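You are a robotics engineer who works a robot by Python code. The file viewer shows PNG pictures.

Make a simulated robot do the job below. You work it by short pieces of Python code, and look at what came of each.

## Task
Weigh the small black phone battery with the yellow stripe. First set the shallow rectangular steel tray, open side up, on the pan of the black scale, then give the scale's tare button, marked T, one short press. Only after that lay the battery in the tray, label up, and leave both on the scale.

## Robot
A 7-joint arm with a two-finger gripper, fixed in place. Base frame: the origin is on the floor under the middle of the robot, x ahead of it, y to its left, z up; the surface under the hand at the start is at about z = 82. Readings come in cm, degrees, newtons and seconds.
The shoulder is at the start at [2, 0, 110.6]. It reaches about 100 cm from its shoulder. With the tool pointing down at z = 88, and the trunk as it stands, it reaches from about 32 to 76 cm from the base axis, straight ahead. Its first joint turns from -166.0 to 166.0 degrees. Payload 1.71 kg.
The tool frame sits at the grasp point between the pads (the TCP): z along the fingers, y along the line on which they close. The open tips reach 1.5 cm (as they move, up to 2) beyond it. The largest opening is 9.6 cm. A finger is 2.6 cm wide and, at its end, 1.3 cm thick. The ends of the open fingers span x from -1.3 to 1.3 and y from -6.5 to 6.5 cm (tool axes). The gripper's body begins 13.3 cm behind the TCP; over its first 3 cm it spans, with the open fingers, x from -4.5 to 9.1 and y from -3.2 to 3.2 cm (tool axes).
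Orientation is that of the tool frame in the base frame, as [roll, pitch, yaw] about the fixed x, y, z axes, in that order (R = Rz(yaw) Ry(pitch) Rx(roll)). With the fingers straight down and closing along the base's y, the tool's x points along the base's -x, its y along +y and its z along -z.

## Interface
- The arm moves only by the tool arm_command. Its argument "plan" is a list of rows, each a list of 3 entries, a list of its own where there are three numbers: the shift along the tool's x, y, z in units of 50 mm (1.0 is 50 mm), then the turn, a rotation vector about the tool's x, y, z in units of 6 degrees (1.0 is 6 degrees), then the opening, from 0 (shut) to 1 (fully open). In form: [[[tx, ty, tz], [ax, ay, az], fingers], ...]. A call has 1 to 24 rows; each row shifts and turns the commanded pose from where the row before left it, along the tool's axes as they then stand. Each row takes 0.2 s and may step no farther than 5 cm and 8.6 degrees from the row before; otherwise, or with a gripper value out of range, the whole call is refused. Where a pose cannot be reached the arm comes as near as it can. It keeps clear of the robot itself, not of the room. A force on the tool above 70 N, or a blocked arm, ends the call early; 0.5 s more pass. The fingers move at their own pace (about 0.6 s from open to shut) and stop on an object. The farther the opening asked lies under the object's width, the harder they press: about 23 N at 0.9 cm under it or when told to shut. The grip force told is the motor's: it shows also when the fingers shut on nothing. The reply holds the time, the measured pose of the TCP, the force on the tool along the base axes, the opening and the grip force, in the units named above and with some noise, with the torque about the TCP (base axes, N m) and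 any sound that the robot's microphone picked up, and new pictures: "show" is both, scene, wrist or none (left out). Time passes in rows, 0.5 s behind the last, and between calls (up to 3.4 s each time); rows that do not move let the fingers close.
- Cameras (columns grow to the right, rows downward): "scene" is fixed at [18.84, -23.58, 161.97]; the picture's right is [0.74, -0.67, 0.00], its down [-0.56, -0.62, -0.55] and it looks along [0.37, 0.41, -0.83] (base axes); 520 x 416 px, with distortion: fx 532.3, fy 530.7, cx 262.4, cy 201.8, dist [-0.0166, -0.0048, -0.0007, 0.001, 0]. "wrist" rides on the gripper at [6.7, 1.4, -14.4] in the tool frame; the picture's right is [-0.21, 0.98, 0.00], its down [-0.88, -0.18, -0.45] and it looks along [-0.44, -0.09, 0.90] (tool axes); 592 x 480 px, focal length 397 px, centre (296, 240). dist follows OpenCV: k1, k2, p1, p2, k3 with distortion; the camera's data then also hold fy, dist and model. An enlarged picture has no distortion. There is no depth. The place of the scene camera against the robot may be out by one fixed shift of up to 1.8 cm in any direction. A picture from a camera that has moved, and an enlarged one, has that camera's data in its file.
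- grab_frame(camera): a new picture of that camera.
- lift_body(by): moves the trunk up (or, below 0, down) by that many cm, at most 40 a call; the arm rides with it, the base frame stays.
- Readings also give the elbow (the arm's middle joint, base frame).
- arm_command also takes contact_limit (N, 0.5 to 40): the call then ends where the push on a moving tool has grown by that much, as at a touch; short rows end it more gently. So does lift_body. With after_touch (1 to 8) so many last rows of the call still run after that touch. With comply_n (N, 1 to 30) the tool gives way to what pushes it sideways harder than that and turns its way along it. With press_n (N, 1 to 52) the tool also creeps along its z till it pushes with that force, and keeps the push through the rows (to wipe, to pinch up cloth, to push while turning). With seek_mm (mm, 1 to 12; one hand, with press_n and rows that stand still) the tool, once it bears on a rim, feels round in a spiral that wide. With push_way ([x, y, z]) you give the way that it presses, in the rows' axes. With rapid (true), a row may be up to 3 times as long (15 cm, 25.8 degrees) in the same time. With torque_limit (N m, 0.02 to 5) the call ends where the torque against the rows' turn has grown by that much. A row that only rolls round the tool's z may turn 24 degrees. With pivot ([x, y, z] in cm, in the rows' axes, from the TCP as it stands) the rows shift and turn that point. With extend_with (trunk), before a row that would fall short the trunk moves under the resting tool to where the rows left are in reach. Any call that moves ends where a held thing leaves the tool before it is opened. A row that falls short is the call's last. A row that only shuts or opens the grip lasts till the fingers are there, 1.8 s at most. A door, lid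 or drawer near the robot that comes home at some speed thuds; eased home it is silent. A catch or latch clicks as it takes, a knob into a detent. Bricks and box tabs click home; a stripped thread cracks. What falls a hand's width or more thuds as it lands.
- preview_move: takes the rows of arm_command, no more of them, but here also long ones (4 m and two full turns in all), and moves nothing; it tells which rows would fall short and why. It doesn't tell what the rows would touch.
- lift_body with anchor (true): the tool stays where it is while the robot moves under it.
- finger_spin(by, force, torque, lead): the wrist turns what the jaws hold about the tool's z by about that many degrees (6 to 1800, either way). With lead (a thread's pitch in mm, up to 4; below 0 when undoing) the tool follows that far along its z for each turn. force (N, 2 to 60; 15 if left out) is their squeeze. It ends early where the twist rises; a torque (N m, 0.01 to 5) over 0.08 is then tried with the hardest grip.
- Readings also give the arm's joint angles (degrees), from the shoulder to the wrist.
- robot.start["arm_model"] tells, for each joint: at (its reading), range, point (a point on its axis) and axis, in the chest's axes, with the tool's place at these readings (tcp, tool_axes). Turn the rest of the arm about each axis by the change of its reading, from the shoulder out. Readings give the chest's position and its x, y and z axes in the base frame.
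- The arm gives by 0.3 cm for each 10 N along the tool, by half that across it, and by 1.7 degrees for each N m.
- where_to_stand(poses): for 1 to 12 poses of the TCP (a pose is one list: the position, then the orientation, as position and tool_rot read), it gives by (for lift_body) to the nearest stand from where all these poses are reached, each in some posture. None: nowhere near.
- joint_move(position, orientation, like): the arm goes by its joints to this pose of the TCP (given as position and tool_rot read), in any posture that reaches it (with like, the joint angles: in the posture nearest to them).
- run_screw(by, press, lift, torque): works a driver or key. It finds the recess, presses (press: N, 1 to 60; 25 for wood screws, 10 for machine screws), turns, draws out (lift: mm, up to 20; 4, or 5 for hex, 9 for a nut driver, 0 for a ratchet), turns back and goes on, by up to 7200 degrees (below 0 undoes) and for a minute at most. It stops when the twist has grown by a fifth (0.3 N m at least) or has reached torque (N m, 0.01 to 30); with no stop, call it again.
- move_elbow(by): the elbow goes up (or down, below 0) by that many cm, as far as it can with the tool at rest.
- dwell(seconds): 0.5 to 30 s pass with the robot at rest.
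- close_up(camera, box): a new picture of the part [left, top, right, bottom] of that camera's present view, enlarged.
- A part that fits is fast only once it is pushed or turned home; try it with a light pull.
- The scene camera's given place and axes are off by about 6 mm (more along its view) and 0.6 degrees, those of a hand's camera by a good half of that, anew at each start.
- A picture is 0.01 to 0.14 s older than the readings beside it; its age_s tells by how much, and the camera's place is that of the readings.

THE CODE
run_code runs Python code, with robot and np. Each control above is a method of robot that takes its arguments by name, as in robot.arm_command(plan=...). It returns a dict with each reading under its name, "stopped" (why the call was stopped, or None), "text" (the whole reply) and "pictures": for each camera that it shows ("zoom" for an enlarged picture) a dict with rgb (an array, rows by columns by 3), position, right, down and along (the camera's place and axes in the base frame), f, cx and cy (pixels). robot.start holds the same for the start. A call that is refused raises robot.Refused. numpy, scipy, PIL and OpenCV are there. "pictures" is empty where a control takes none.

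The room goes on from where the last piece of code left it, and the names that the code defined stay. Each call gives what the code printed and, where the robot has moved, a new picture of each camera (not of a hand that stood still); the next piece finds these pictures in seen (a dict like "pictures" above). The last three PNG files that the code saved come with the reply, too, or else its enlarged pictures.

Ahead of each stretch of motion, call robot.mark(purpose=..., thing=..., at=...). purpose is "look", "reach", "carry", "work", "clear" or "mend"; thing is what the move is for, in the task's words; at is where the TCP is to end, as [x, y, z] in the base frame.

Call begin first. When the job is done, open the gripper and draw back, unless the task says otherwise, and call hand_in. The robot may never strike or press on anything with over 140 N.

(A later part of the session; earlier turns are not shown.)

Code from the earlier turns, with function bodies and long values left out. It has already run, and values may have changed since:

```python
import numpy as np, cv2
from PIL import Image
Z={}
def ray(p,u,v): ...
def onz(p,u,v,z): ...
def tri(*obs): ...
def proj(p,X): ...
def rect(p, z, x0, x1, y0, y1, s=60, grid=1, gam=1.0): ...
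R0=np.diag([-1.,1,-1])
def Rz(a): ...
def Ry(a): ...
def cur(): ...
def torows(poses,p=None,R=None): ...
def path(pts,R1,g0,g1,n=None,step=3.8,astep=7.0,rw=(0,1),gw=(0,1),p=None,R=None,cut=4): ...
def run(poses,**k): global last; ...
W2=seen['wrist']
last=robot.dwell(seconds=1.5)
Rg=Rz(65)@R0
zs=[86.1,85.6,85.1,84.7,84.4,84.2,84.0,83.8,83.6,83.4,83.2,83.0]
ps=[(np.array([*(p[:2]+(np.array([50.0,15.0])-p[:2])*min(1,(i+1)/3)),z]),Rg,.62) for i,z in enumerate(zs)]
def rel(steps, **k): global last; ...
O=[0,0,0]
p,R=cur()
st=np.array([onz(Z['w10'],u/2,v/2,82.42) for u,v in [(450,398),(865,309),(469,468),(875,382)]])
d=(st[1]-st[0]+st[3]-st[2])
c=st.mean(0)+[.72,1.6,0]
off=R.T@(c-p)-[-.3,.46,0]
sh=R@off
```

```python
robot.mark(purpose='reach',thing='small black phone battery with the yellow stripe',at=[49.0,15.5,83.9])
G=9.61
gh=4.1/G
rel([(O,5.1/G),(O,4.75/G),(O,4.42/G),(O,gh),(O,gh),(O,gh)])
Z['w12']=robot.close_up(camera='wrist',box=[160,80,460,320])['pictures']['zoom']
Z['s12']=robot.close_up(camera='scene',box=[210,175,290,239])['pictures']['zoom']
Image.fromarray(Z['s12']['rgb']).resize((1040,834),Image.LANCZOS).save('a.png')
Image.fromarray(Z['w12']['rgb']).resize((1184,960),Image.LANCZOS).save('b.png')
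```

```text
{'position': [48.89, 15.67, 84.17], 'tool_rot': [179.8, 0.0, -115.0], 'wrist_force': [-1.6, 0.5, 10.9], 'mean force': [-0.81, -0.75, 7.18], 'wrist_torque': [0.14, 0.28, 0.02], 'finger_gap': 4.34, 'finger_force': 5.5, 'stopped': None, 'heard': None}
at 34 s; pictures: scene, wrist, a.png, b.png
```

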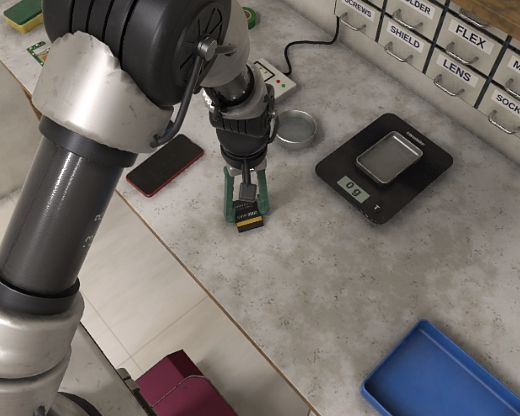

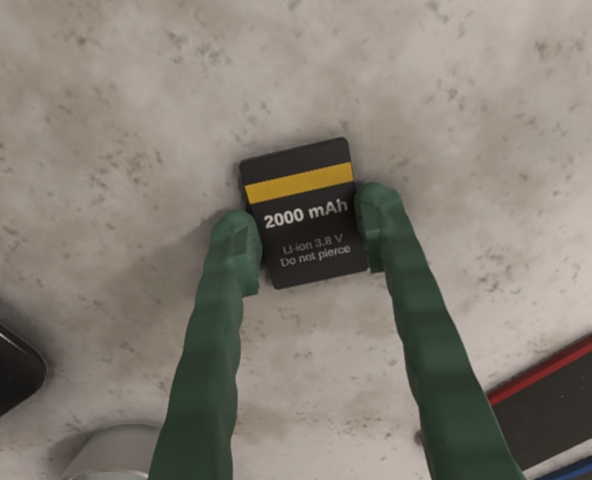

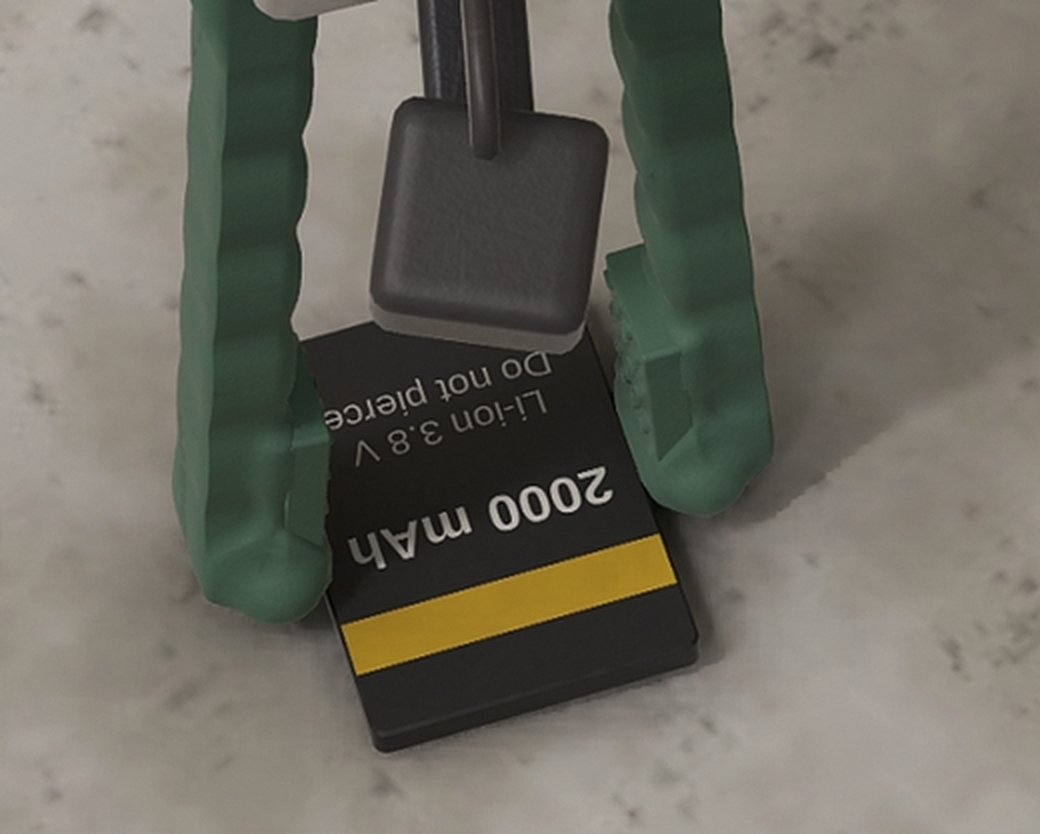

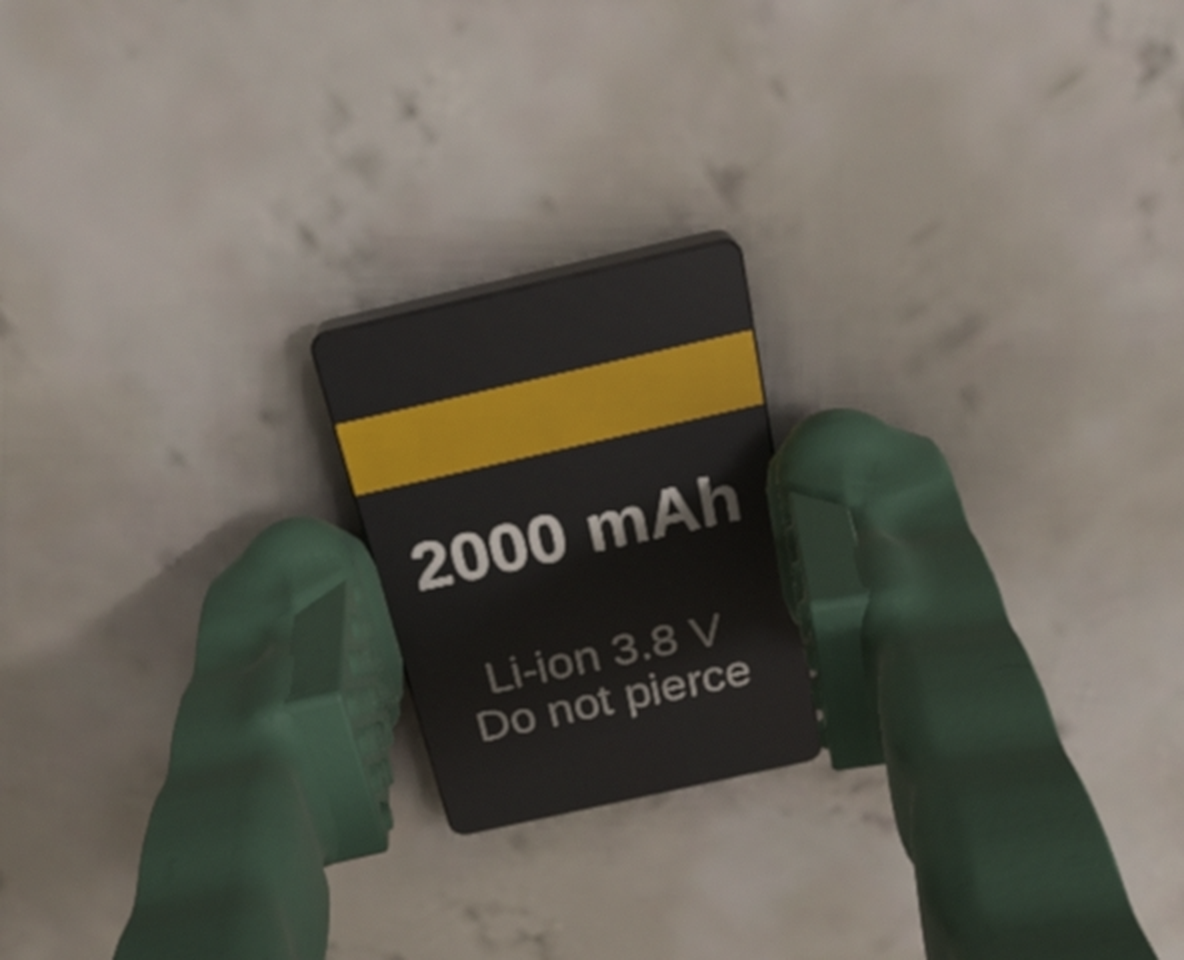

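```python
robot.mark(purpose='carry',thing='small black phone battery with the yellow stripe',at=[75.2,5.9,86.0])
rel([([0,0,.3],gh),([0,0,.3],gh),([0,0,.4],gh),([0,0,.5],gh),(O,gh),(O,gh),(O,gh)])
def look(box=[210,170,290,234]):
    Z['w']=robot.close_up(camera='wrist',box=[160,80,460,320])['pictures']['zoom']
    Z['s']=robot.close_up(camera='scene',box=box)['pictures']['zoom']
    Image.fromarray(Z['s']['rgb']).resize((1040,834),Image.LANCZOS).save('a.png')
    Image.fromarray(Z['w']['rgb']).resize((1184,960),Image.LANCZOS).save('b.png')
look()
```

```text
{'position': [48.9, 15.56, 85.23], 'tool_rot': [-179.9, 0.1, -115.0], 'wrist_force': [-1.0, -0.1, -0.2], 'mean force': None, 'wrist_torque': [0.0, -0.02, 0.01], 'finger_gap': 4.07, 'finger_force': 0.1, 'stopped': 'stopped in row 5: the held thing left the tool; the commanded pose is now the measured one', 'heard': None}
at 35 s; pictures: scene, wrist, a.png, b.png
```

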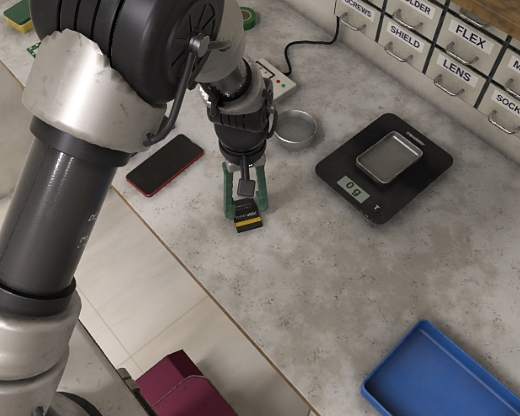

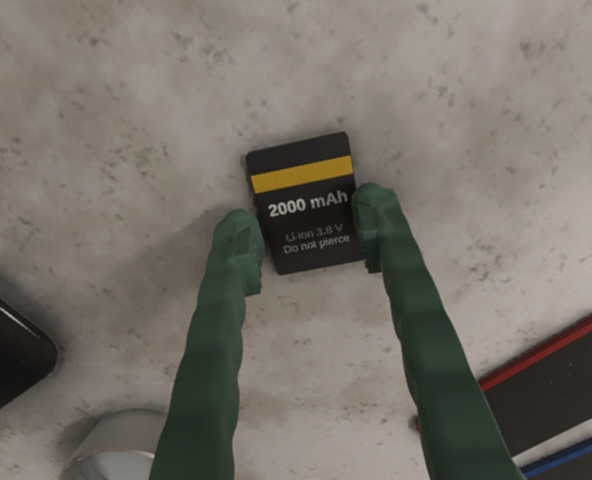

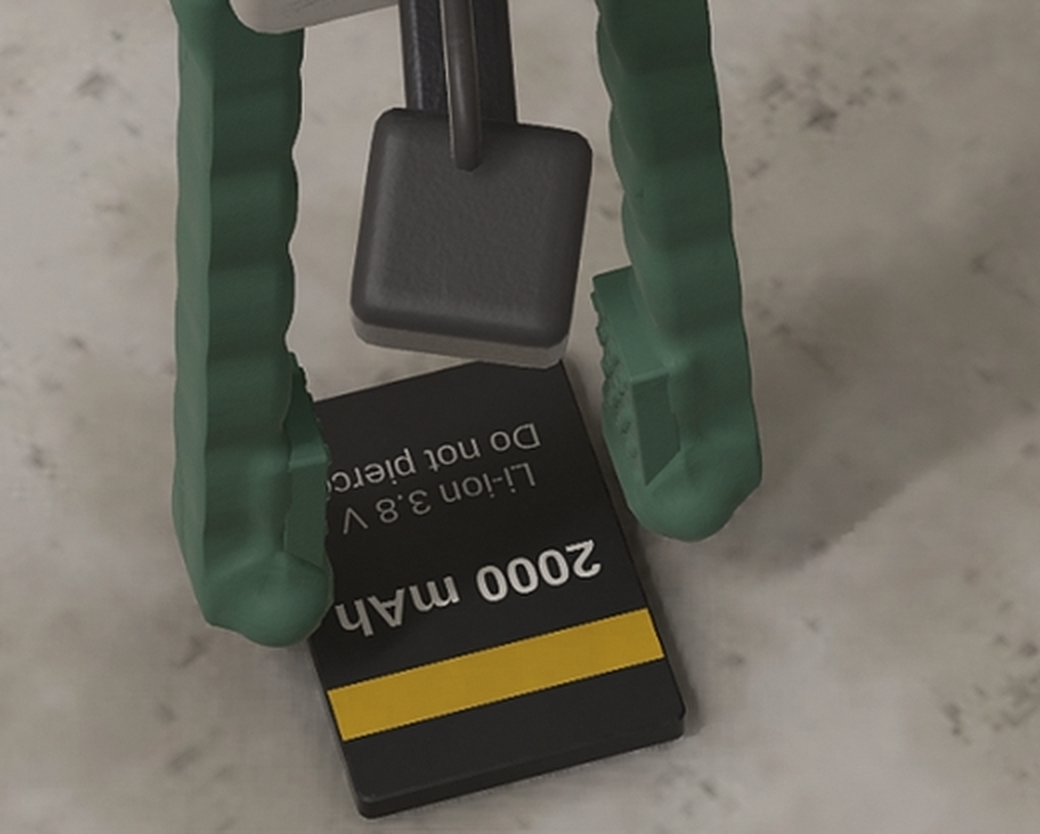

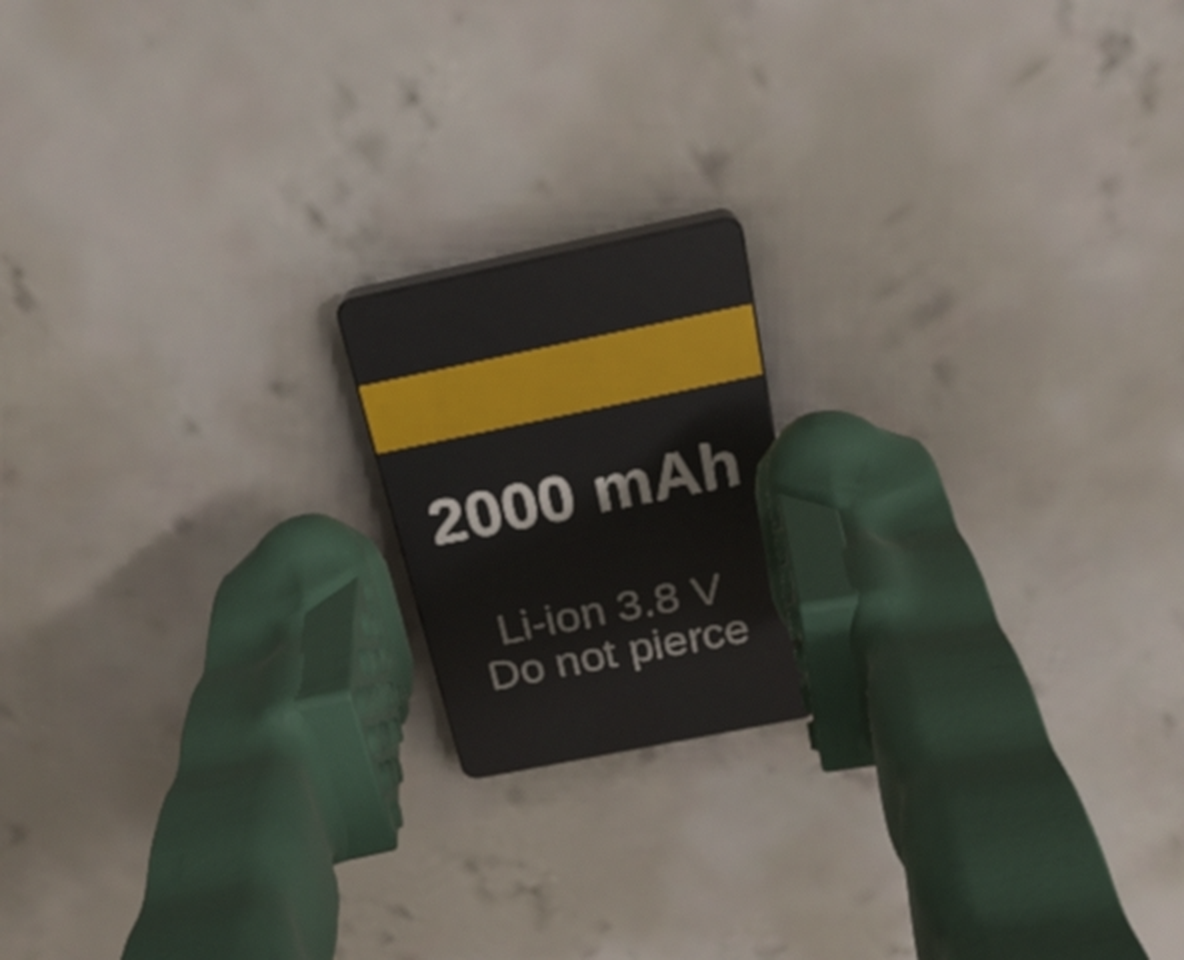

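```python
W0=robot.start['pictures']['wrist']
Image.fromarray(np.hstack([rect(W0,81.92,30,56,0,34,s=24,grid=2)])).save('a.png')
Image.fromarray(rect(W2,81.92,32,42,-10,4,s=60)).save('b.png')
Z['edge']=robot.close_up(camera='scene',box=[130,200,250,296])['pictures']['zoom']
Image.fromarray(rect(Z['edge'],81.9,31,43,6,22,s=60)).save('c.png')
p,R=cur()
st=np.array([onz(Z['w'],u/2,v/2,82.42) for u,v in [(359,386),(751,304),(378,454),(762,374)]])
d=(st[1]-st[0]+st[3]-st[2]);print('dir',np.degrees(np.arctan2(d[1],d[0])),np.linalg.norm(d)/2)
c=st.mean(0)+[.72,1.6,0];print(c,R.T@(c-p))
a=onz(Z['w2bat'],140,378,82.42)
for z in (81.8,81.9,82.0):print(a,onz(Z['w2bat'],124,351,z))
```

```text
dir 155.3804957115278 4.481938458585862
[48.45 16.17 82.42] [-0.36  0.67  2.81]
[51.17 11.6  82.42] [51.16 11.64 81.8 ]
[51.17 11.6  82.42] [51.07 11.6  81.9 ]
[51.17 11.6  82.42] [50.99 11.55 82.  ]
at 35 s; pictures: a.png, b.png, c.png
```

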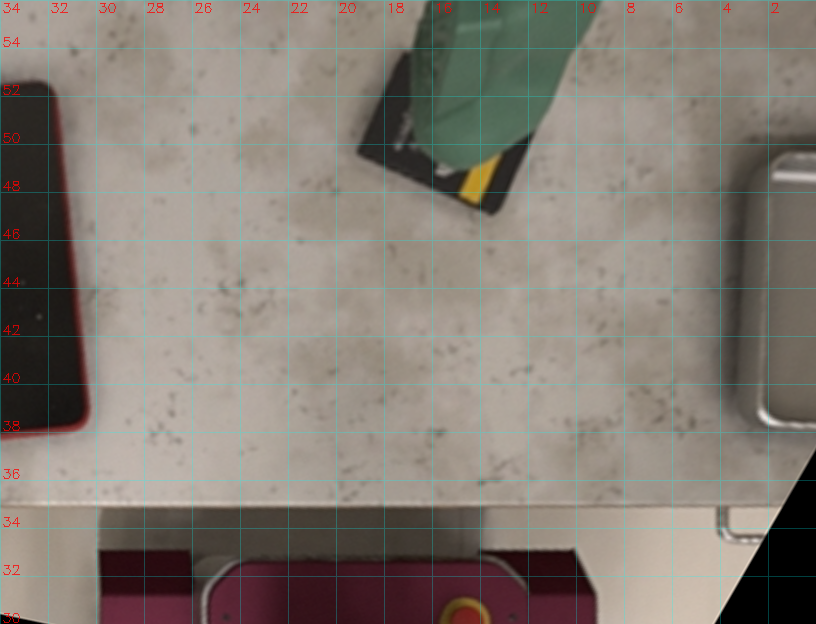

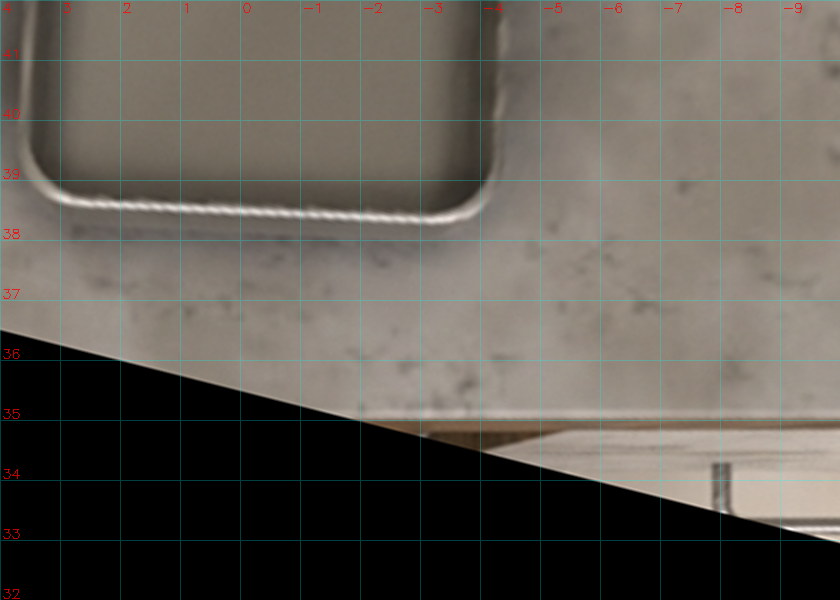

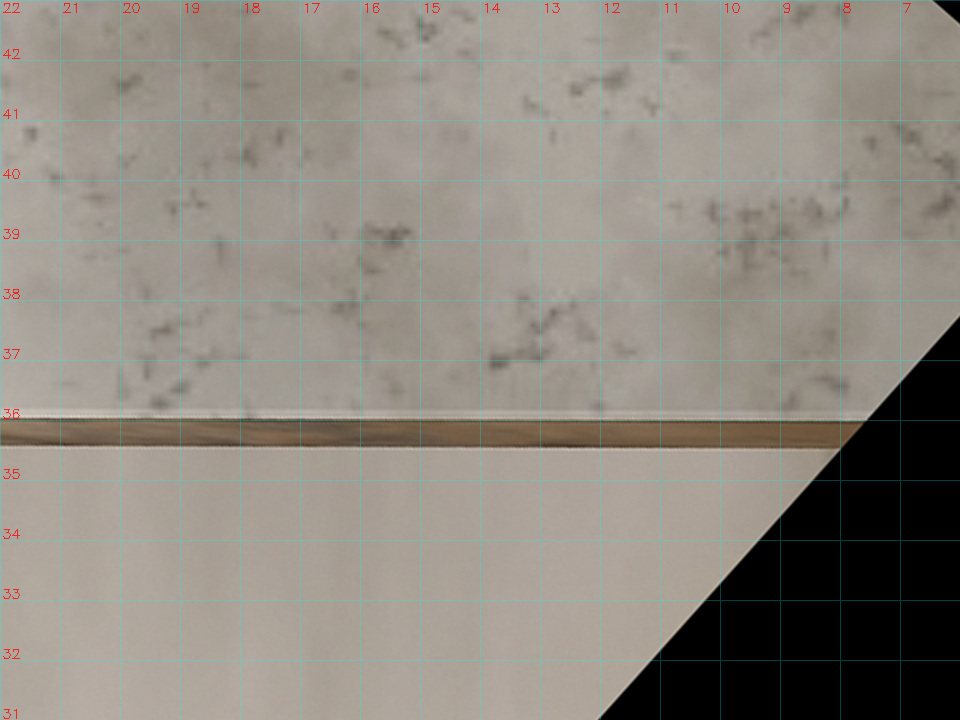

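```python
p,R=cur()
ps=path([[36,21,84]],R0,.5,.5,n=14)+[(np.array([33.5,21,83.6]),Ry(-12)@R0,.5),(np.array([33.5,21,87]),Ry(-12)@R0,.5)]
pv=robot.preview_move(plan=torows(ps));print(pv['text'])
if 'every row' in pv['text']:
    robot.mark(purpose='mend',thing='small black phone battery with the yellow stripe',at=[48.75,15.7,84.0])
    sh=np.array([-.16,.12,0])
    rel([(sh,5.5/G),([0,0,-.5],5.5/G),([0,0,-.45],5.5/G),([0,0,-.3],5.1/G),(O,4.7/G),(O,4.35/G),(O,4.35/G),(O,4.35/G)])
    look()
```

```text
every row is in reach
{'position': [48.83, 15.65, 84.22], 'tool_rot': [179.7, -0.1, -114.9], 'wrist_force': [-0.3, -0.4, 3.2], 'mean force': [0.28, 0.01, 1.78], 'wrist_torque': [0.04, 0.05, 0.0], 'finger_gap': 4.31, 'finger_force': 1.2, 'stopped': None, 'heard': None}
at 37 s; pictures: scene, wrist, a.png, b.png
```

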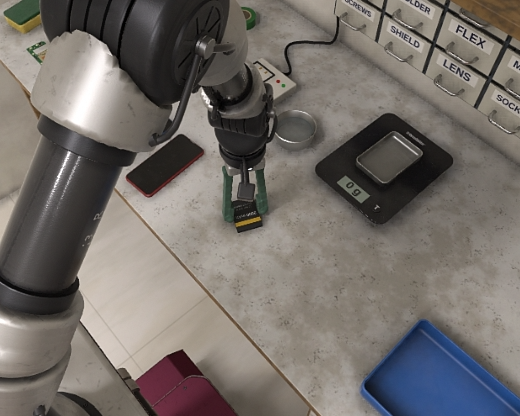

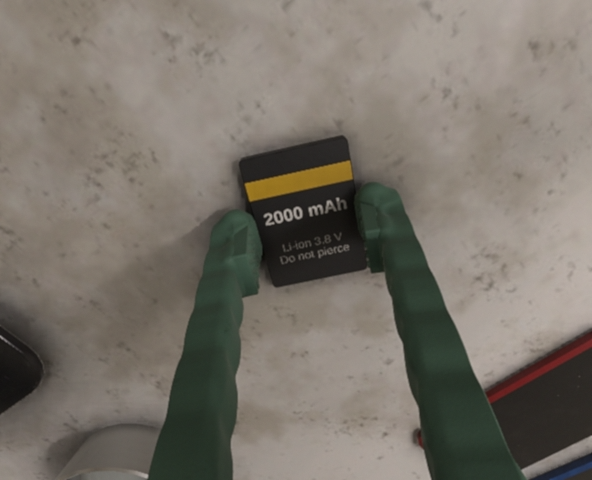

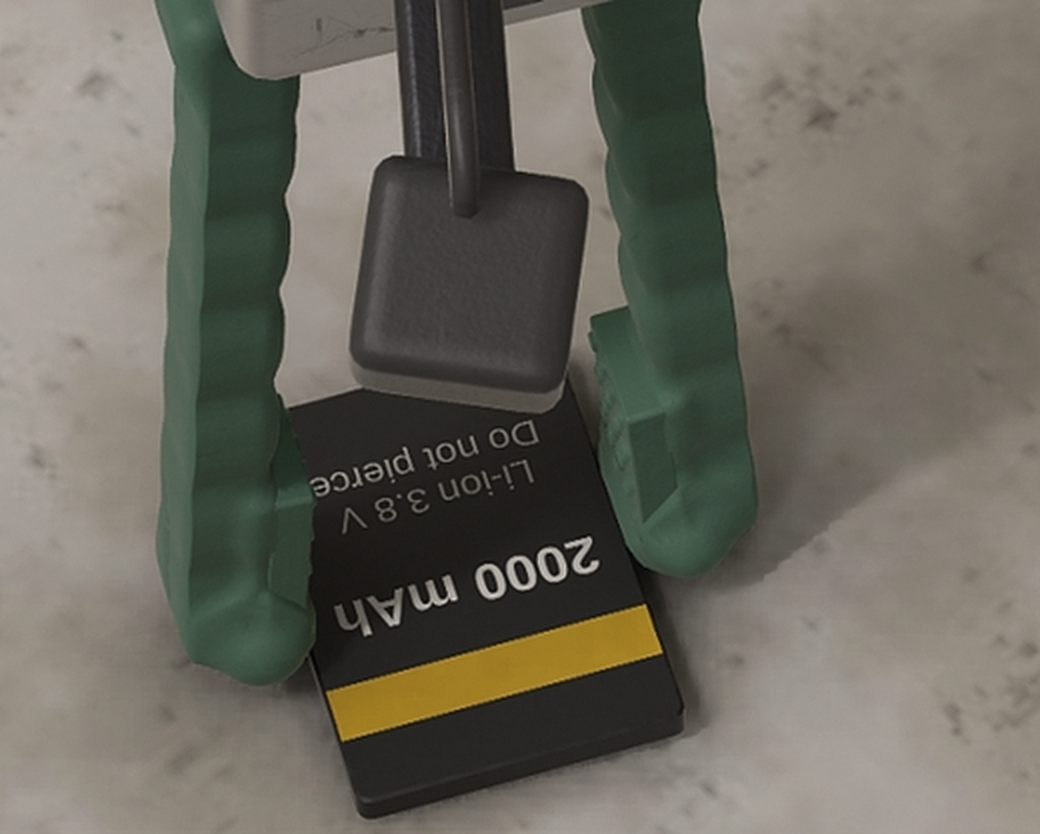

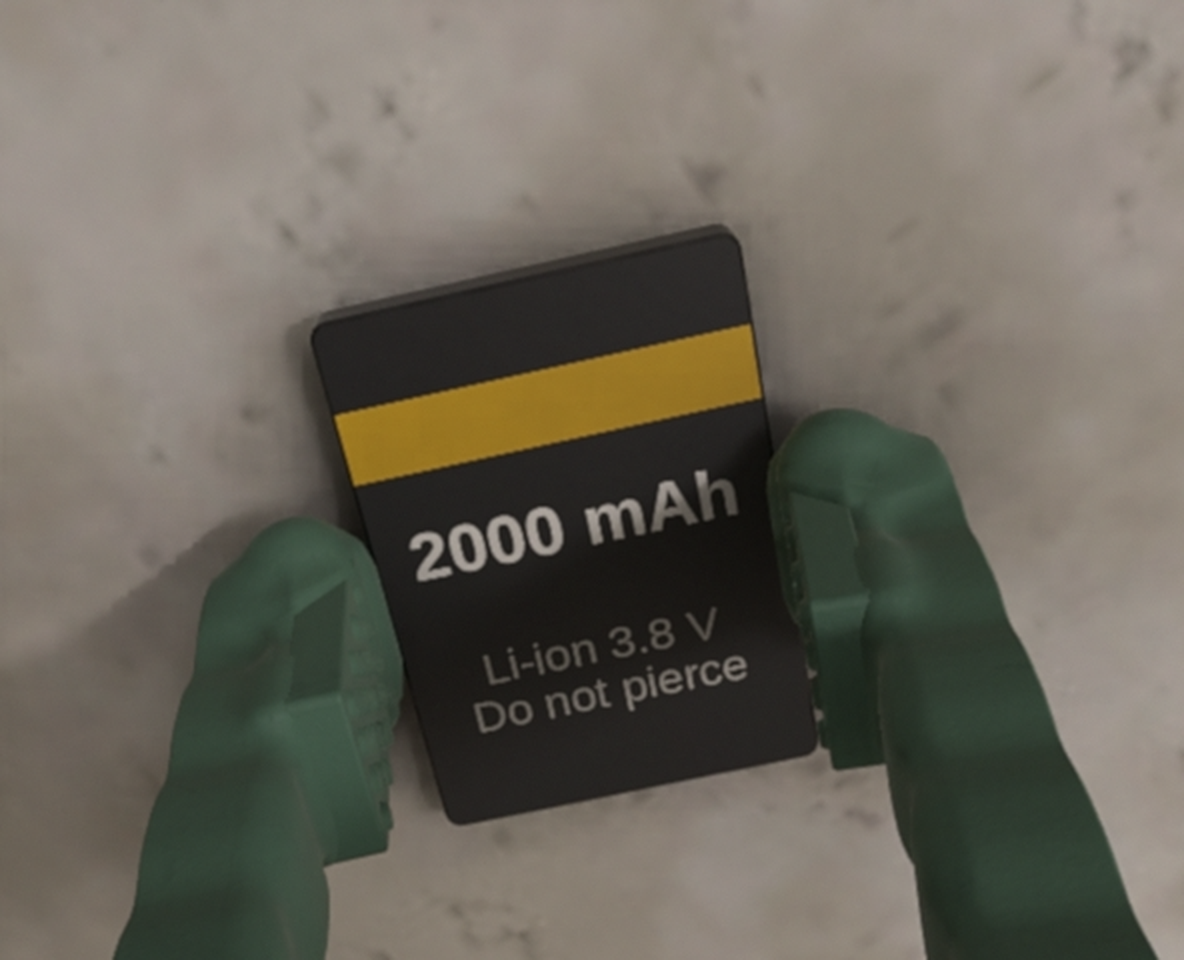

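```python
p,R=cur()
gs=4.35/G
robot.mark(purpose='mend',thing='small black phone battery with the yellow stripe',at=[35.9,21.0,84.1])
Rs=Rz(-65.2)@R
run(path([[39.0,21,p[2]]],Rs,gs,gs,n=16))
look([130,170,250,266])
```

```text
t: 40.6
position: [38.88, 20.92, 84.28]
tool_rot: [179.4, 0.7, 179.6]
wrist_force: [1.1, -1.5, 6.5]
wrist_torque: [0.11, -0.03, 0.0]
finger_gap: 4.31
finger_force: 1.1
joint angles: [-35.6, 35.2, -5.9, 126.8, 10.9, 16.7, 20.8]
elbow: [23.77, 15.1, 141.39]
joints allow a turn about the tool's z of: [210.0, -270.0]
trunk travel left (down, up): [-18.5, 20.0]
chest position: [1.82, 0.0, 110.62]
chest axes: [[0.9999, 0.0, -0.0163], [0.0, 1.0, 0.0003], [0.0163, -0.0003, 0.9999]]
at 41 s; pictures: scene, wrist, a.png, b.png
```

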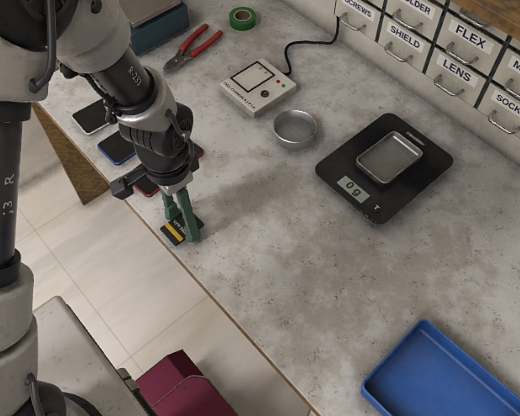

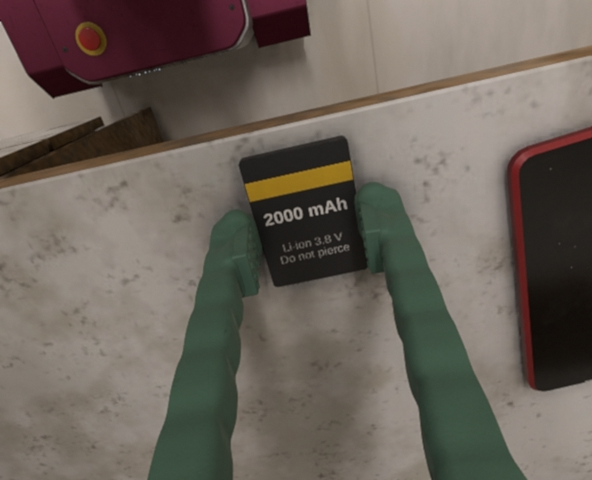

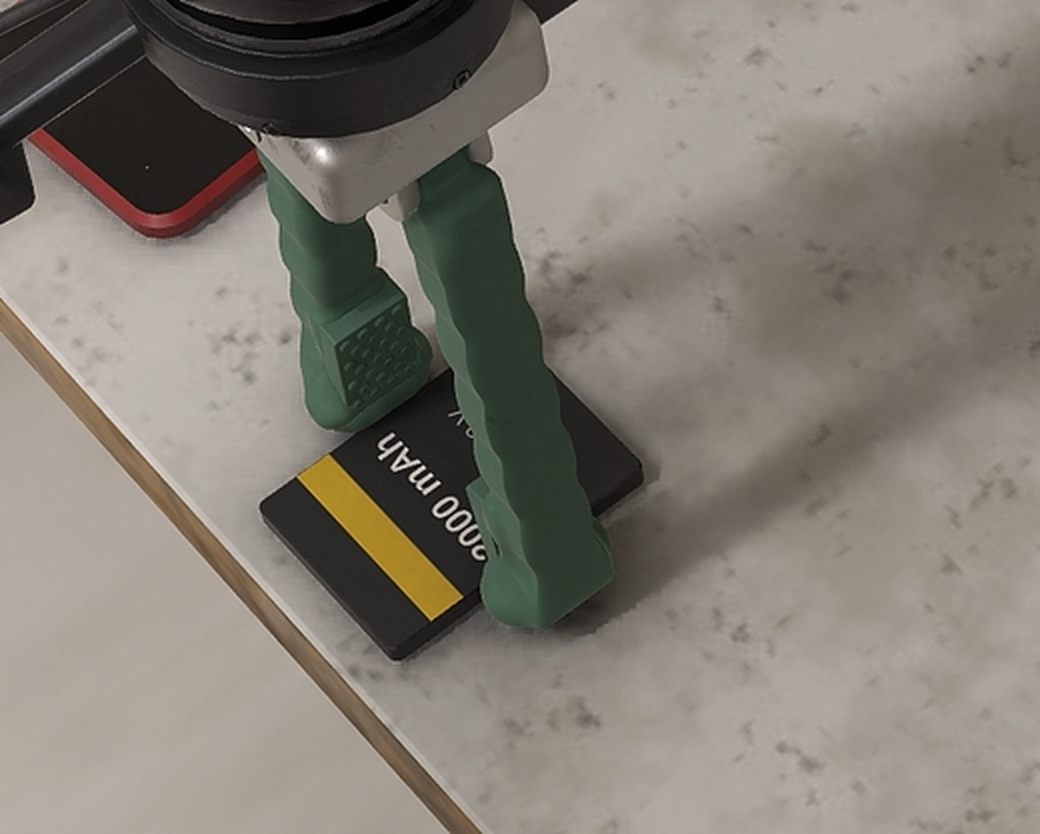

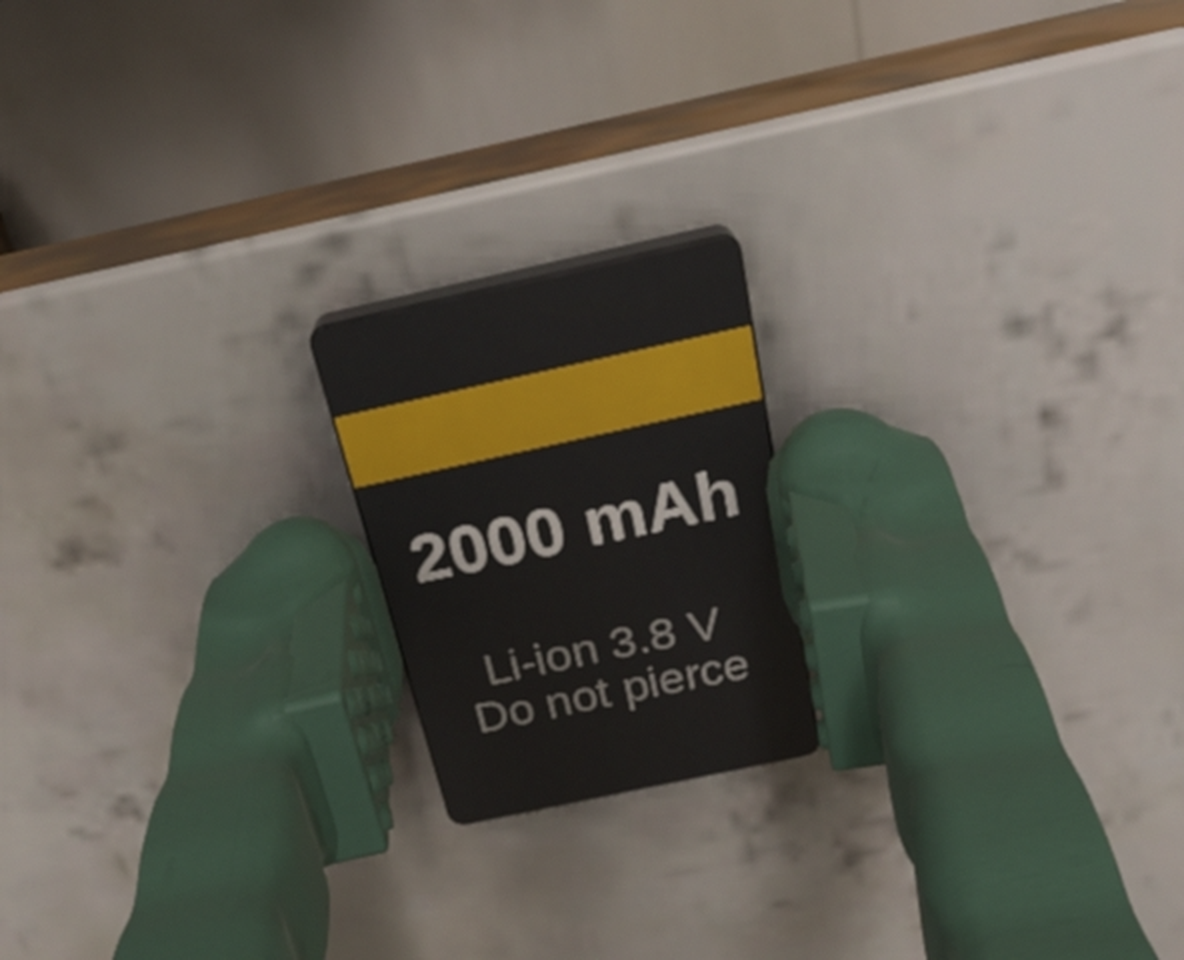

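```python
p,R=cur();w=Z['w']
print('edge',[onz(w,u/2,v/2,81.92) for u,v in [(0,292),(520,174),(1184,27)]])
print('near bottom',[onz(w,u/2,v/2,81.92) for u,v in [(330,313),(715,225)]])
print('near top',[onz(w,u/2,v/2,82.45) for u,v in [(330,324),(720,235)]])
print('far top',[onz(w,u/2,v/2,82.45) for u,v in [(468,824),(805,757)]])
s=Z['s']
print('scene edge',[onz(s,u/2,v/2,81.9) for u,v in [(0,297),(485,834)]],[onz(s,u/2,v/2,82.45) for u,v in [(258,507),(392,655),(646,464)]])
```

```text
edge [array([34.98, 15.95, 81.92]), array([34.97, 21.63, 81.92]), array([34.98, 28.41, 81.92])]
near bottom [array([35.95, 19.32, 81.92]), array([35.91, 23.52, 81.92])]
near top [array([35.94, 19.38, 82.45]), array([35.9 , 23.51, 82.45])]
far top [array([42.32, 19.35, 82.45]), array([42.28, 23.52, 82.45])]
scene edge [array([36.07, 31.41, 81.9 ]), array([36.05, 14.79, 81.9 ])] [array([36.96, 23.37, 82.45]), array([36.94, 18.86, 82.45]), array([43.39, 18.97, 82.45])]
at 41 s; pictures: none, as the robot has not moved
```

```python
print('bulb near end vs TCP',onz(w,845/2,408/2,p[2]-1.6)-p,onz(w,298/2,518/2,p[2]-1.6)-p)
rel([([-d,0,.1/7],gs) for d in (.3,.6,.7,.7,.55,.35,.2)]+[(O,gs)]*2)
look([120,185,220,265])
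p,R=cur();w=Z['w']
Image.fromarray(rect(w,82.45,30,41,15,28,s=70)).save('b.png')
```

```text
bulb near end vs TCP [-0.96  3.58 -1.6 ] [-1.   -2.42 -1.6 ]
{'position': [35.65, 21.08, 84.14], 'tool_rot': [179.5, 0.8, 179.5], 'wrist_force': [1.1, 0.4, 5.6], 'mean force': [1.1, 0.19, 5.32], 'wrist_torque': [0.14, -0.01, -0.02], 'finger_gap': 4.31, 'finger_force': 1.1, 'stopped': None, 'heard': None}
at 42 s; pictures: scene, wrist, a.png, b.png
```

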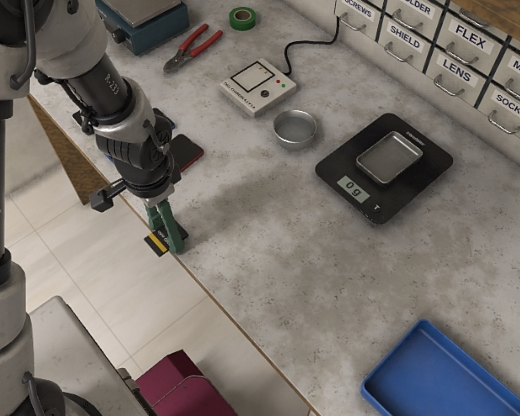

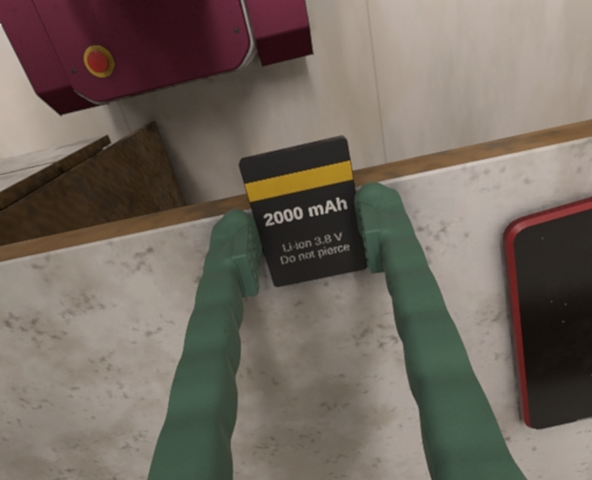

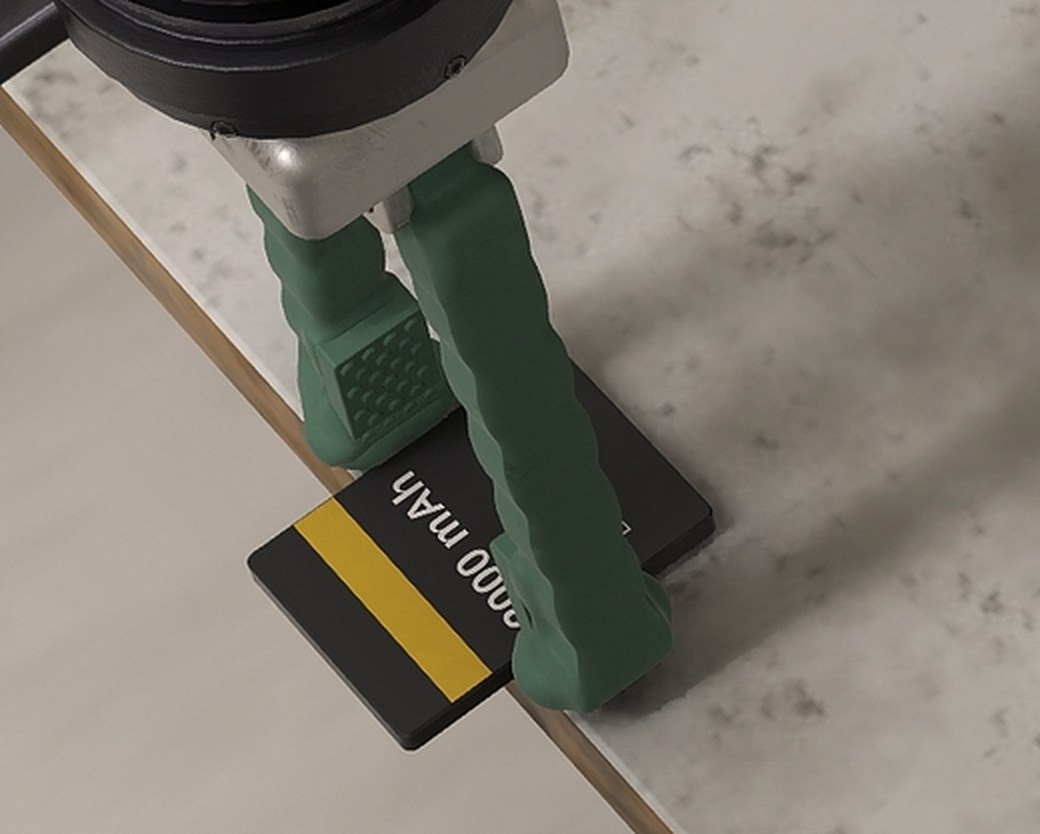

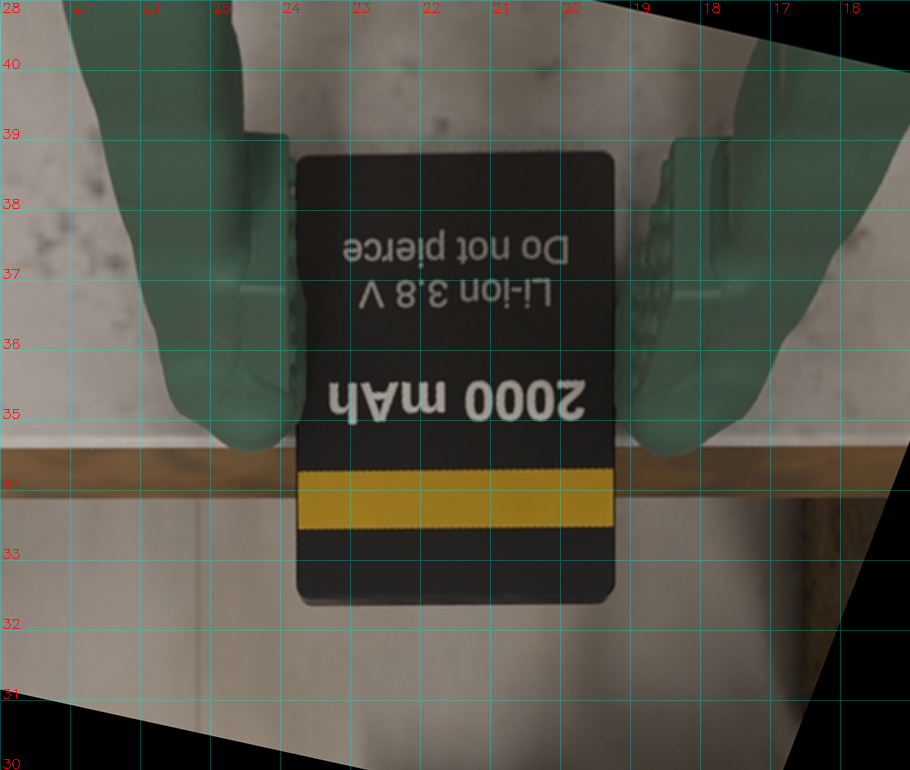

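```python
go=5.9/G
robot.mark(purpose='mend',thing='small black phone battery with the yellow stripe',at=[33.1,21.05,83.55])
rel([([-.1,0,.12],gs),([0,0,.15],gs),([0,0,.1],5.0/G),(O,go),(O,go)])
look([120,185,220,265])
p,R=cur();w=Z['w']
Image.fromarray(rect(w,82.45,30,41,15,28,s=70)).save('b.png')
```

```text
{'position': [35.32, 21.01, 84.44], 'tool_rot': [179.6, 0.3, 179.6], 'wrist_force': [1.3, -0.1, -0.4], 'mean force': [0.07, -0.26, -0.17], 'wrist_torque': [0.01, 0.01, 0.0], 'finger_gap': 5.91, 'finger_force': 0.1, 'stopped': None, 'heard': None}
at 44 s; pictures: scene, wrist, a.png, b.png
```

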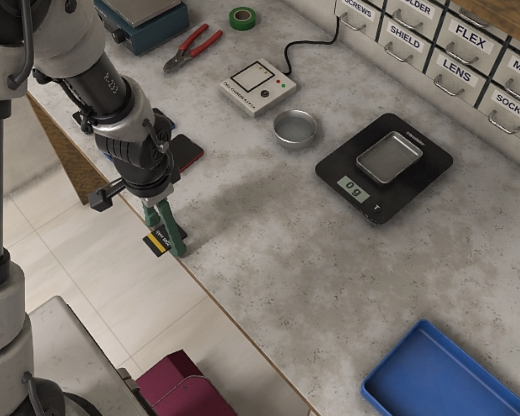

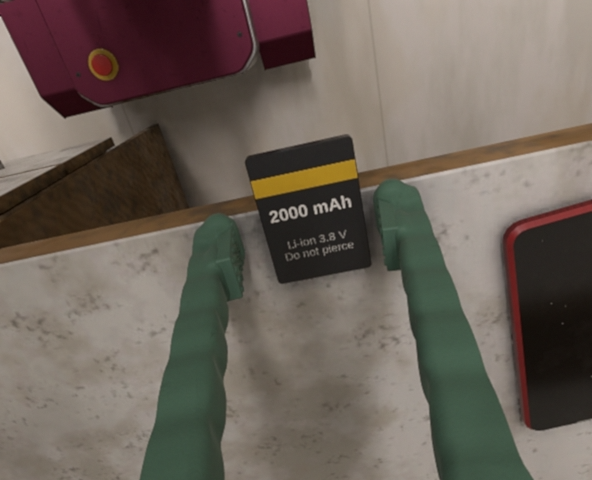

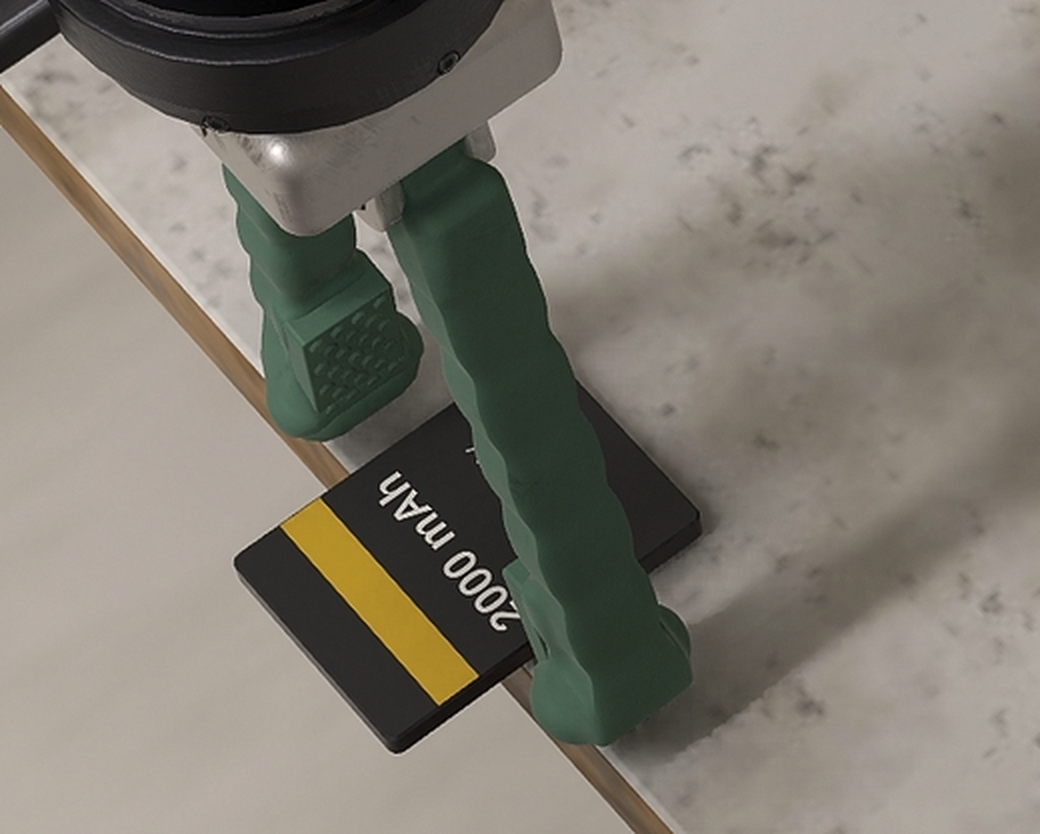

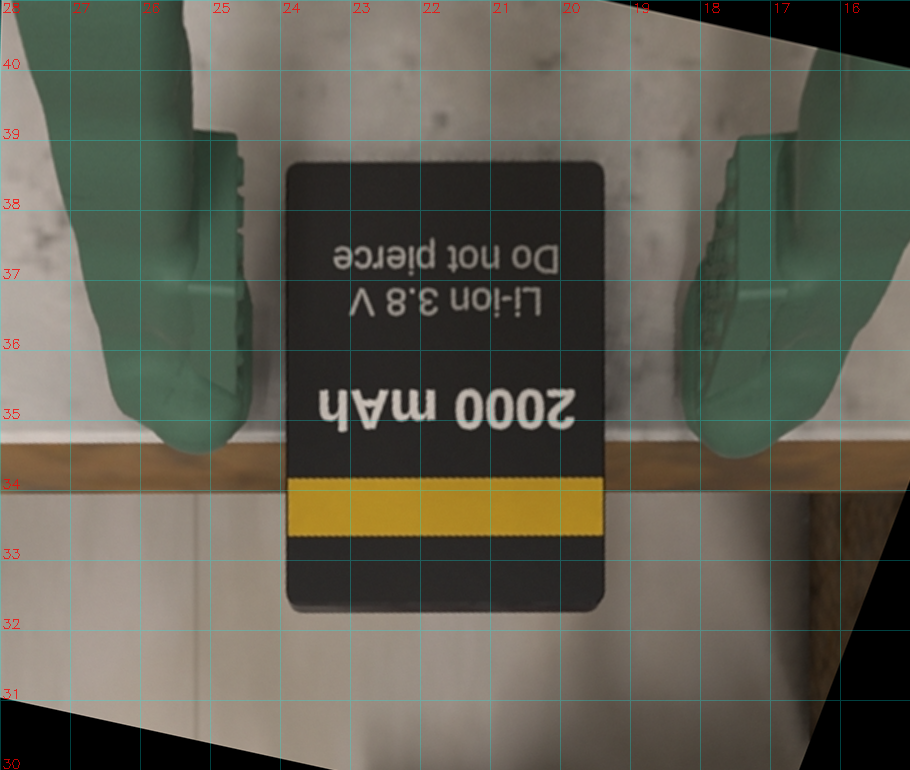

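```python
p,R=cur()
Re=Ry(-12)@R0
q=p+[-2.3,0.2,0];q[2]=83.55
robot.mark(purpose='reach',thing='small black phone battery with the yellow stripe',at=q.tolist())
ps=path([[q[0],q[1],84.4],q],Re,go,go,n=8,rw=(0,.7),cut=.4)
run(ps+[ps[-1]]*2)
look([115,190,205,262])
p,R=cur();w=Z['w']
Image.fromarray(rect(w,82.45,30,41,15,28,s=70)).save('b.png')
```

```text
t: 45.6
position: [33.26, 21.31, 83.49]
tool_rot: [-179.9, 12.2, -180.0]
wrist_force: [-0.1, 0.1, -0.1]
mean force: [0.38, -0.12, -0.18]
wrist_torque: [-0.02, 0.02, 0.03]
finger_gap: 5.91
finger_force: 0.0
joint angles: [-53.6, 33.8, -14.0, 141.9, 14.3, -4.7, 28.1]
elbow: [18.07, 19.88, 142.07]
joints allow a turn about the tool's z of: [220.0, -300.0]
trunk travel left (down, up): [-18.5, 20.0]
chest position: [1.85, 0.03, 110.62]
chest axes: [[0.9999, 0.0, -0.0165], [0.0, 1.0, 0.0], [0.0165, 0.0, 0.9999]]
at 46 s; pictures: scene, wrist, a.png, b.png
```

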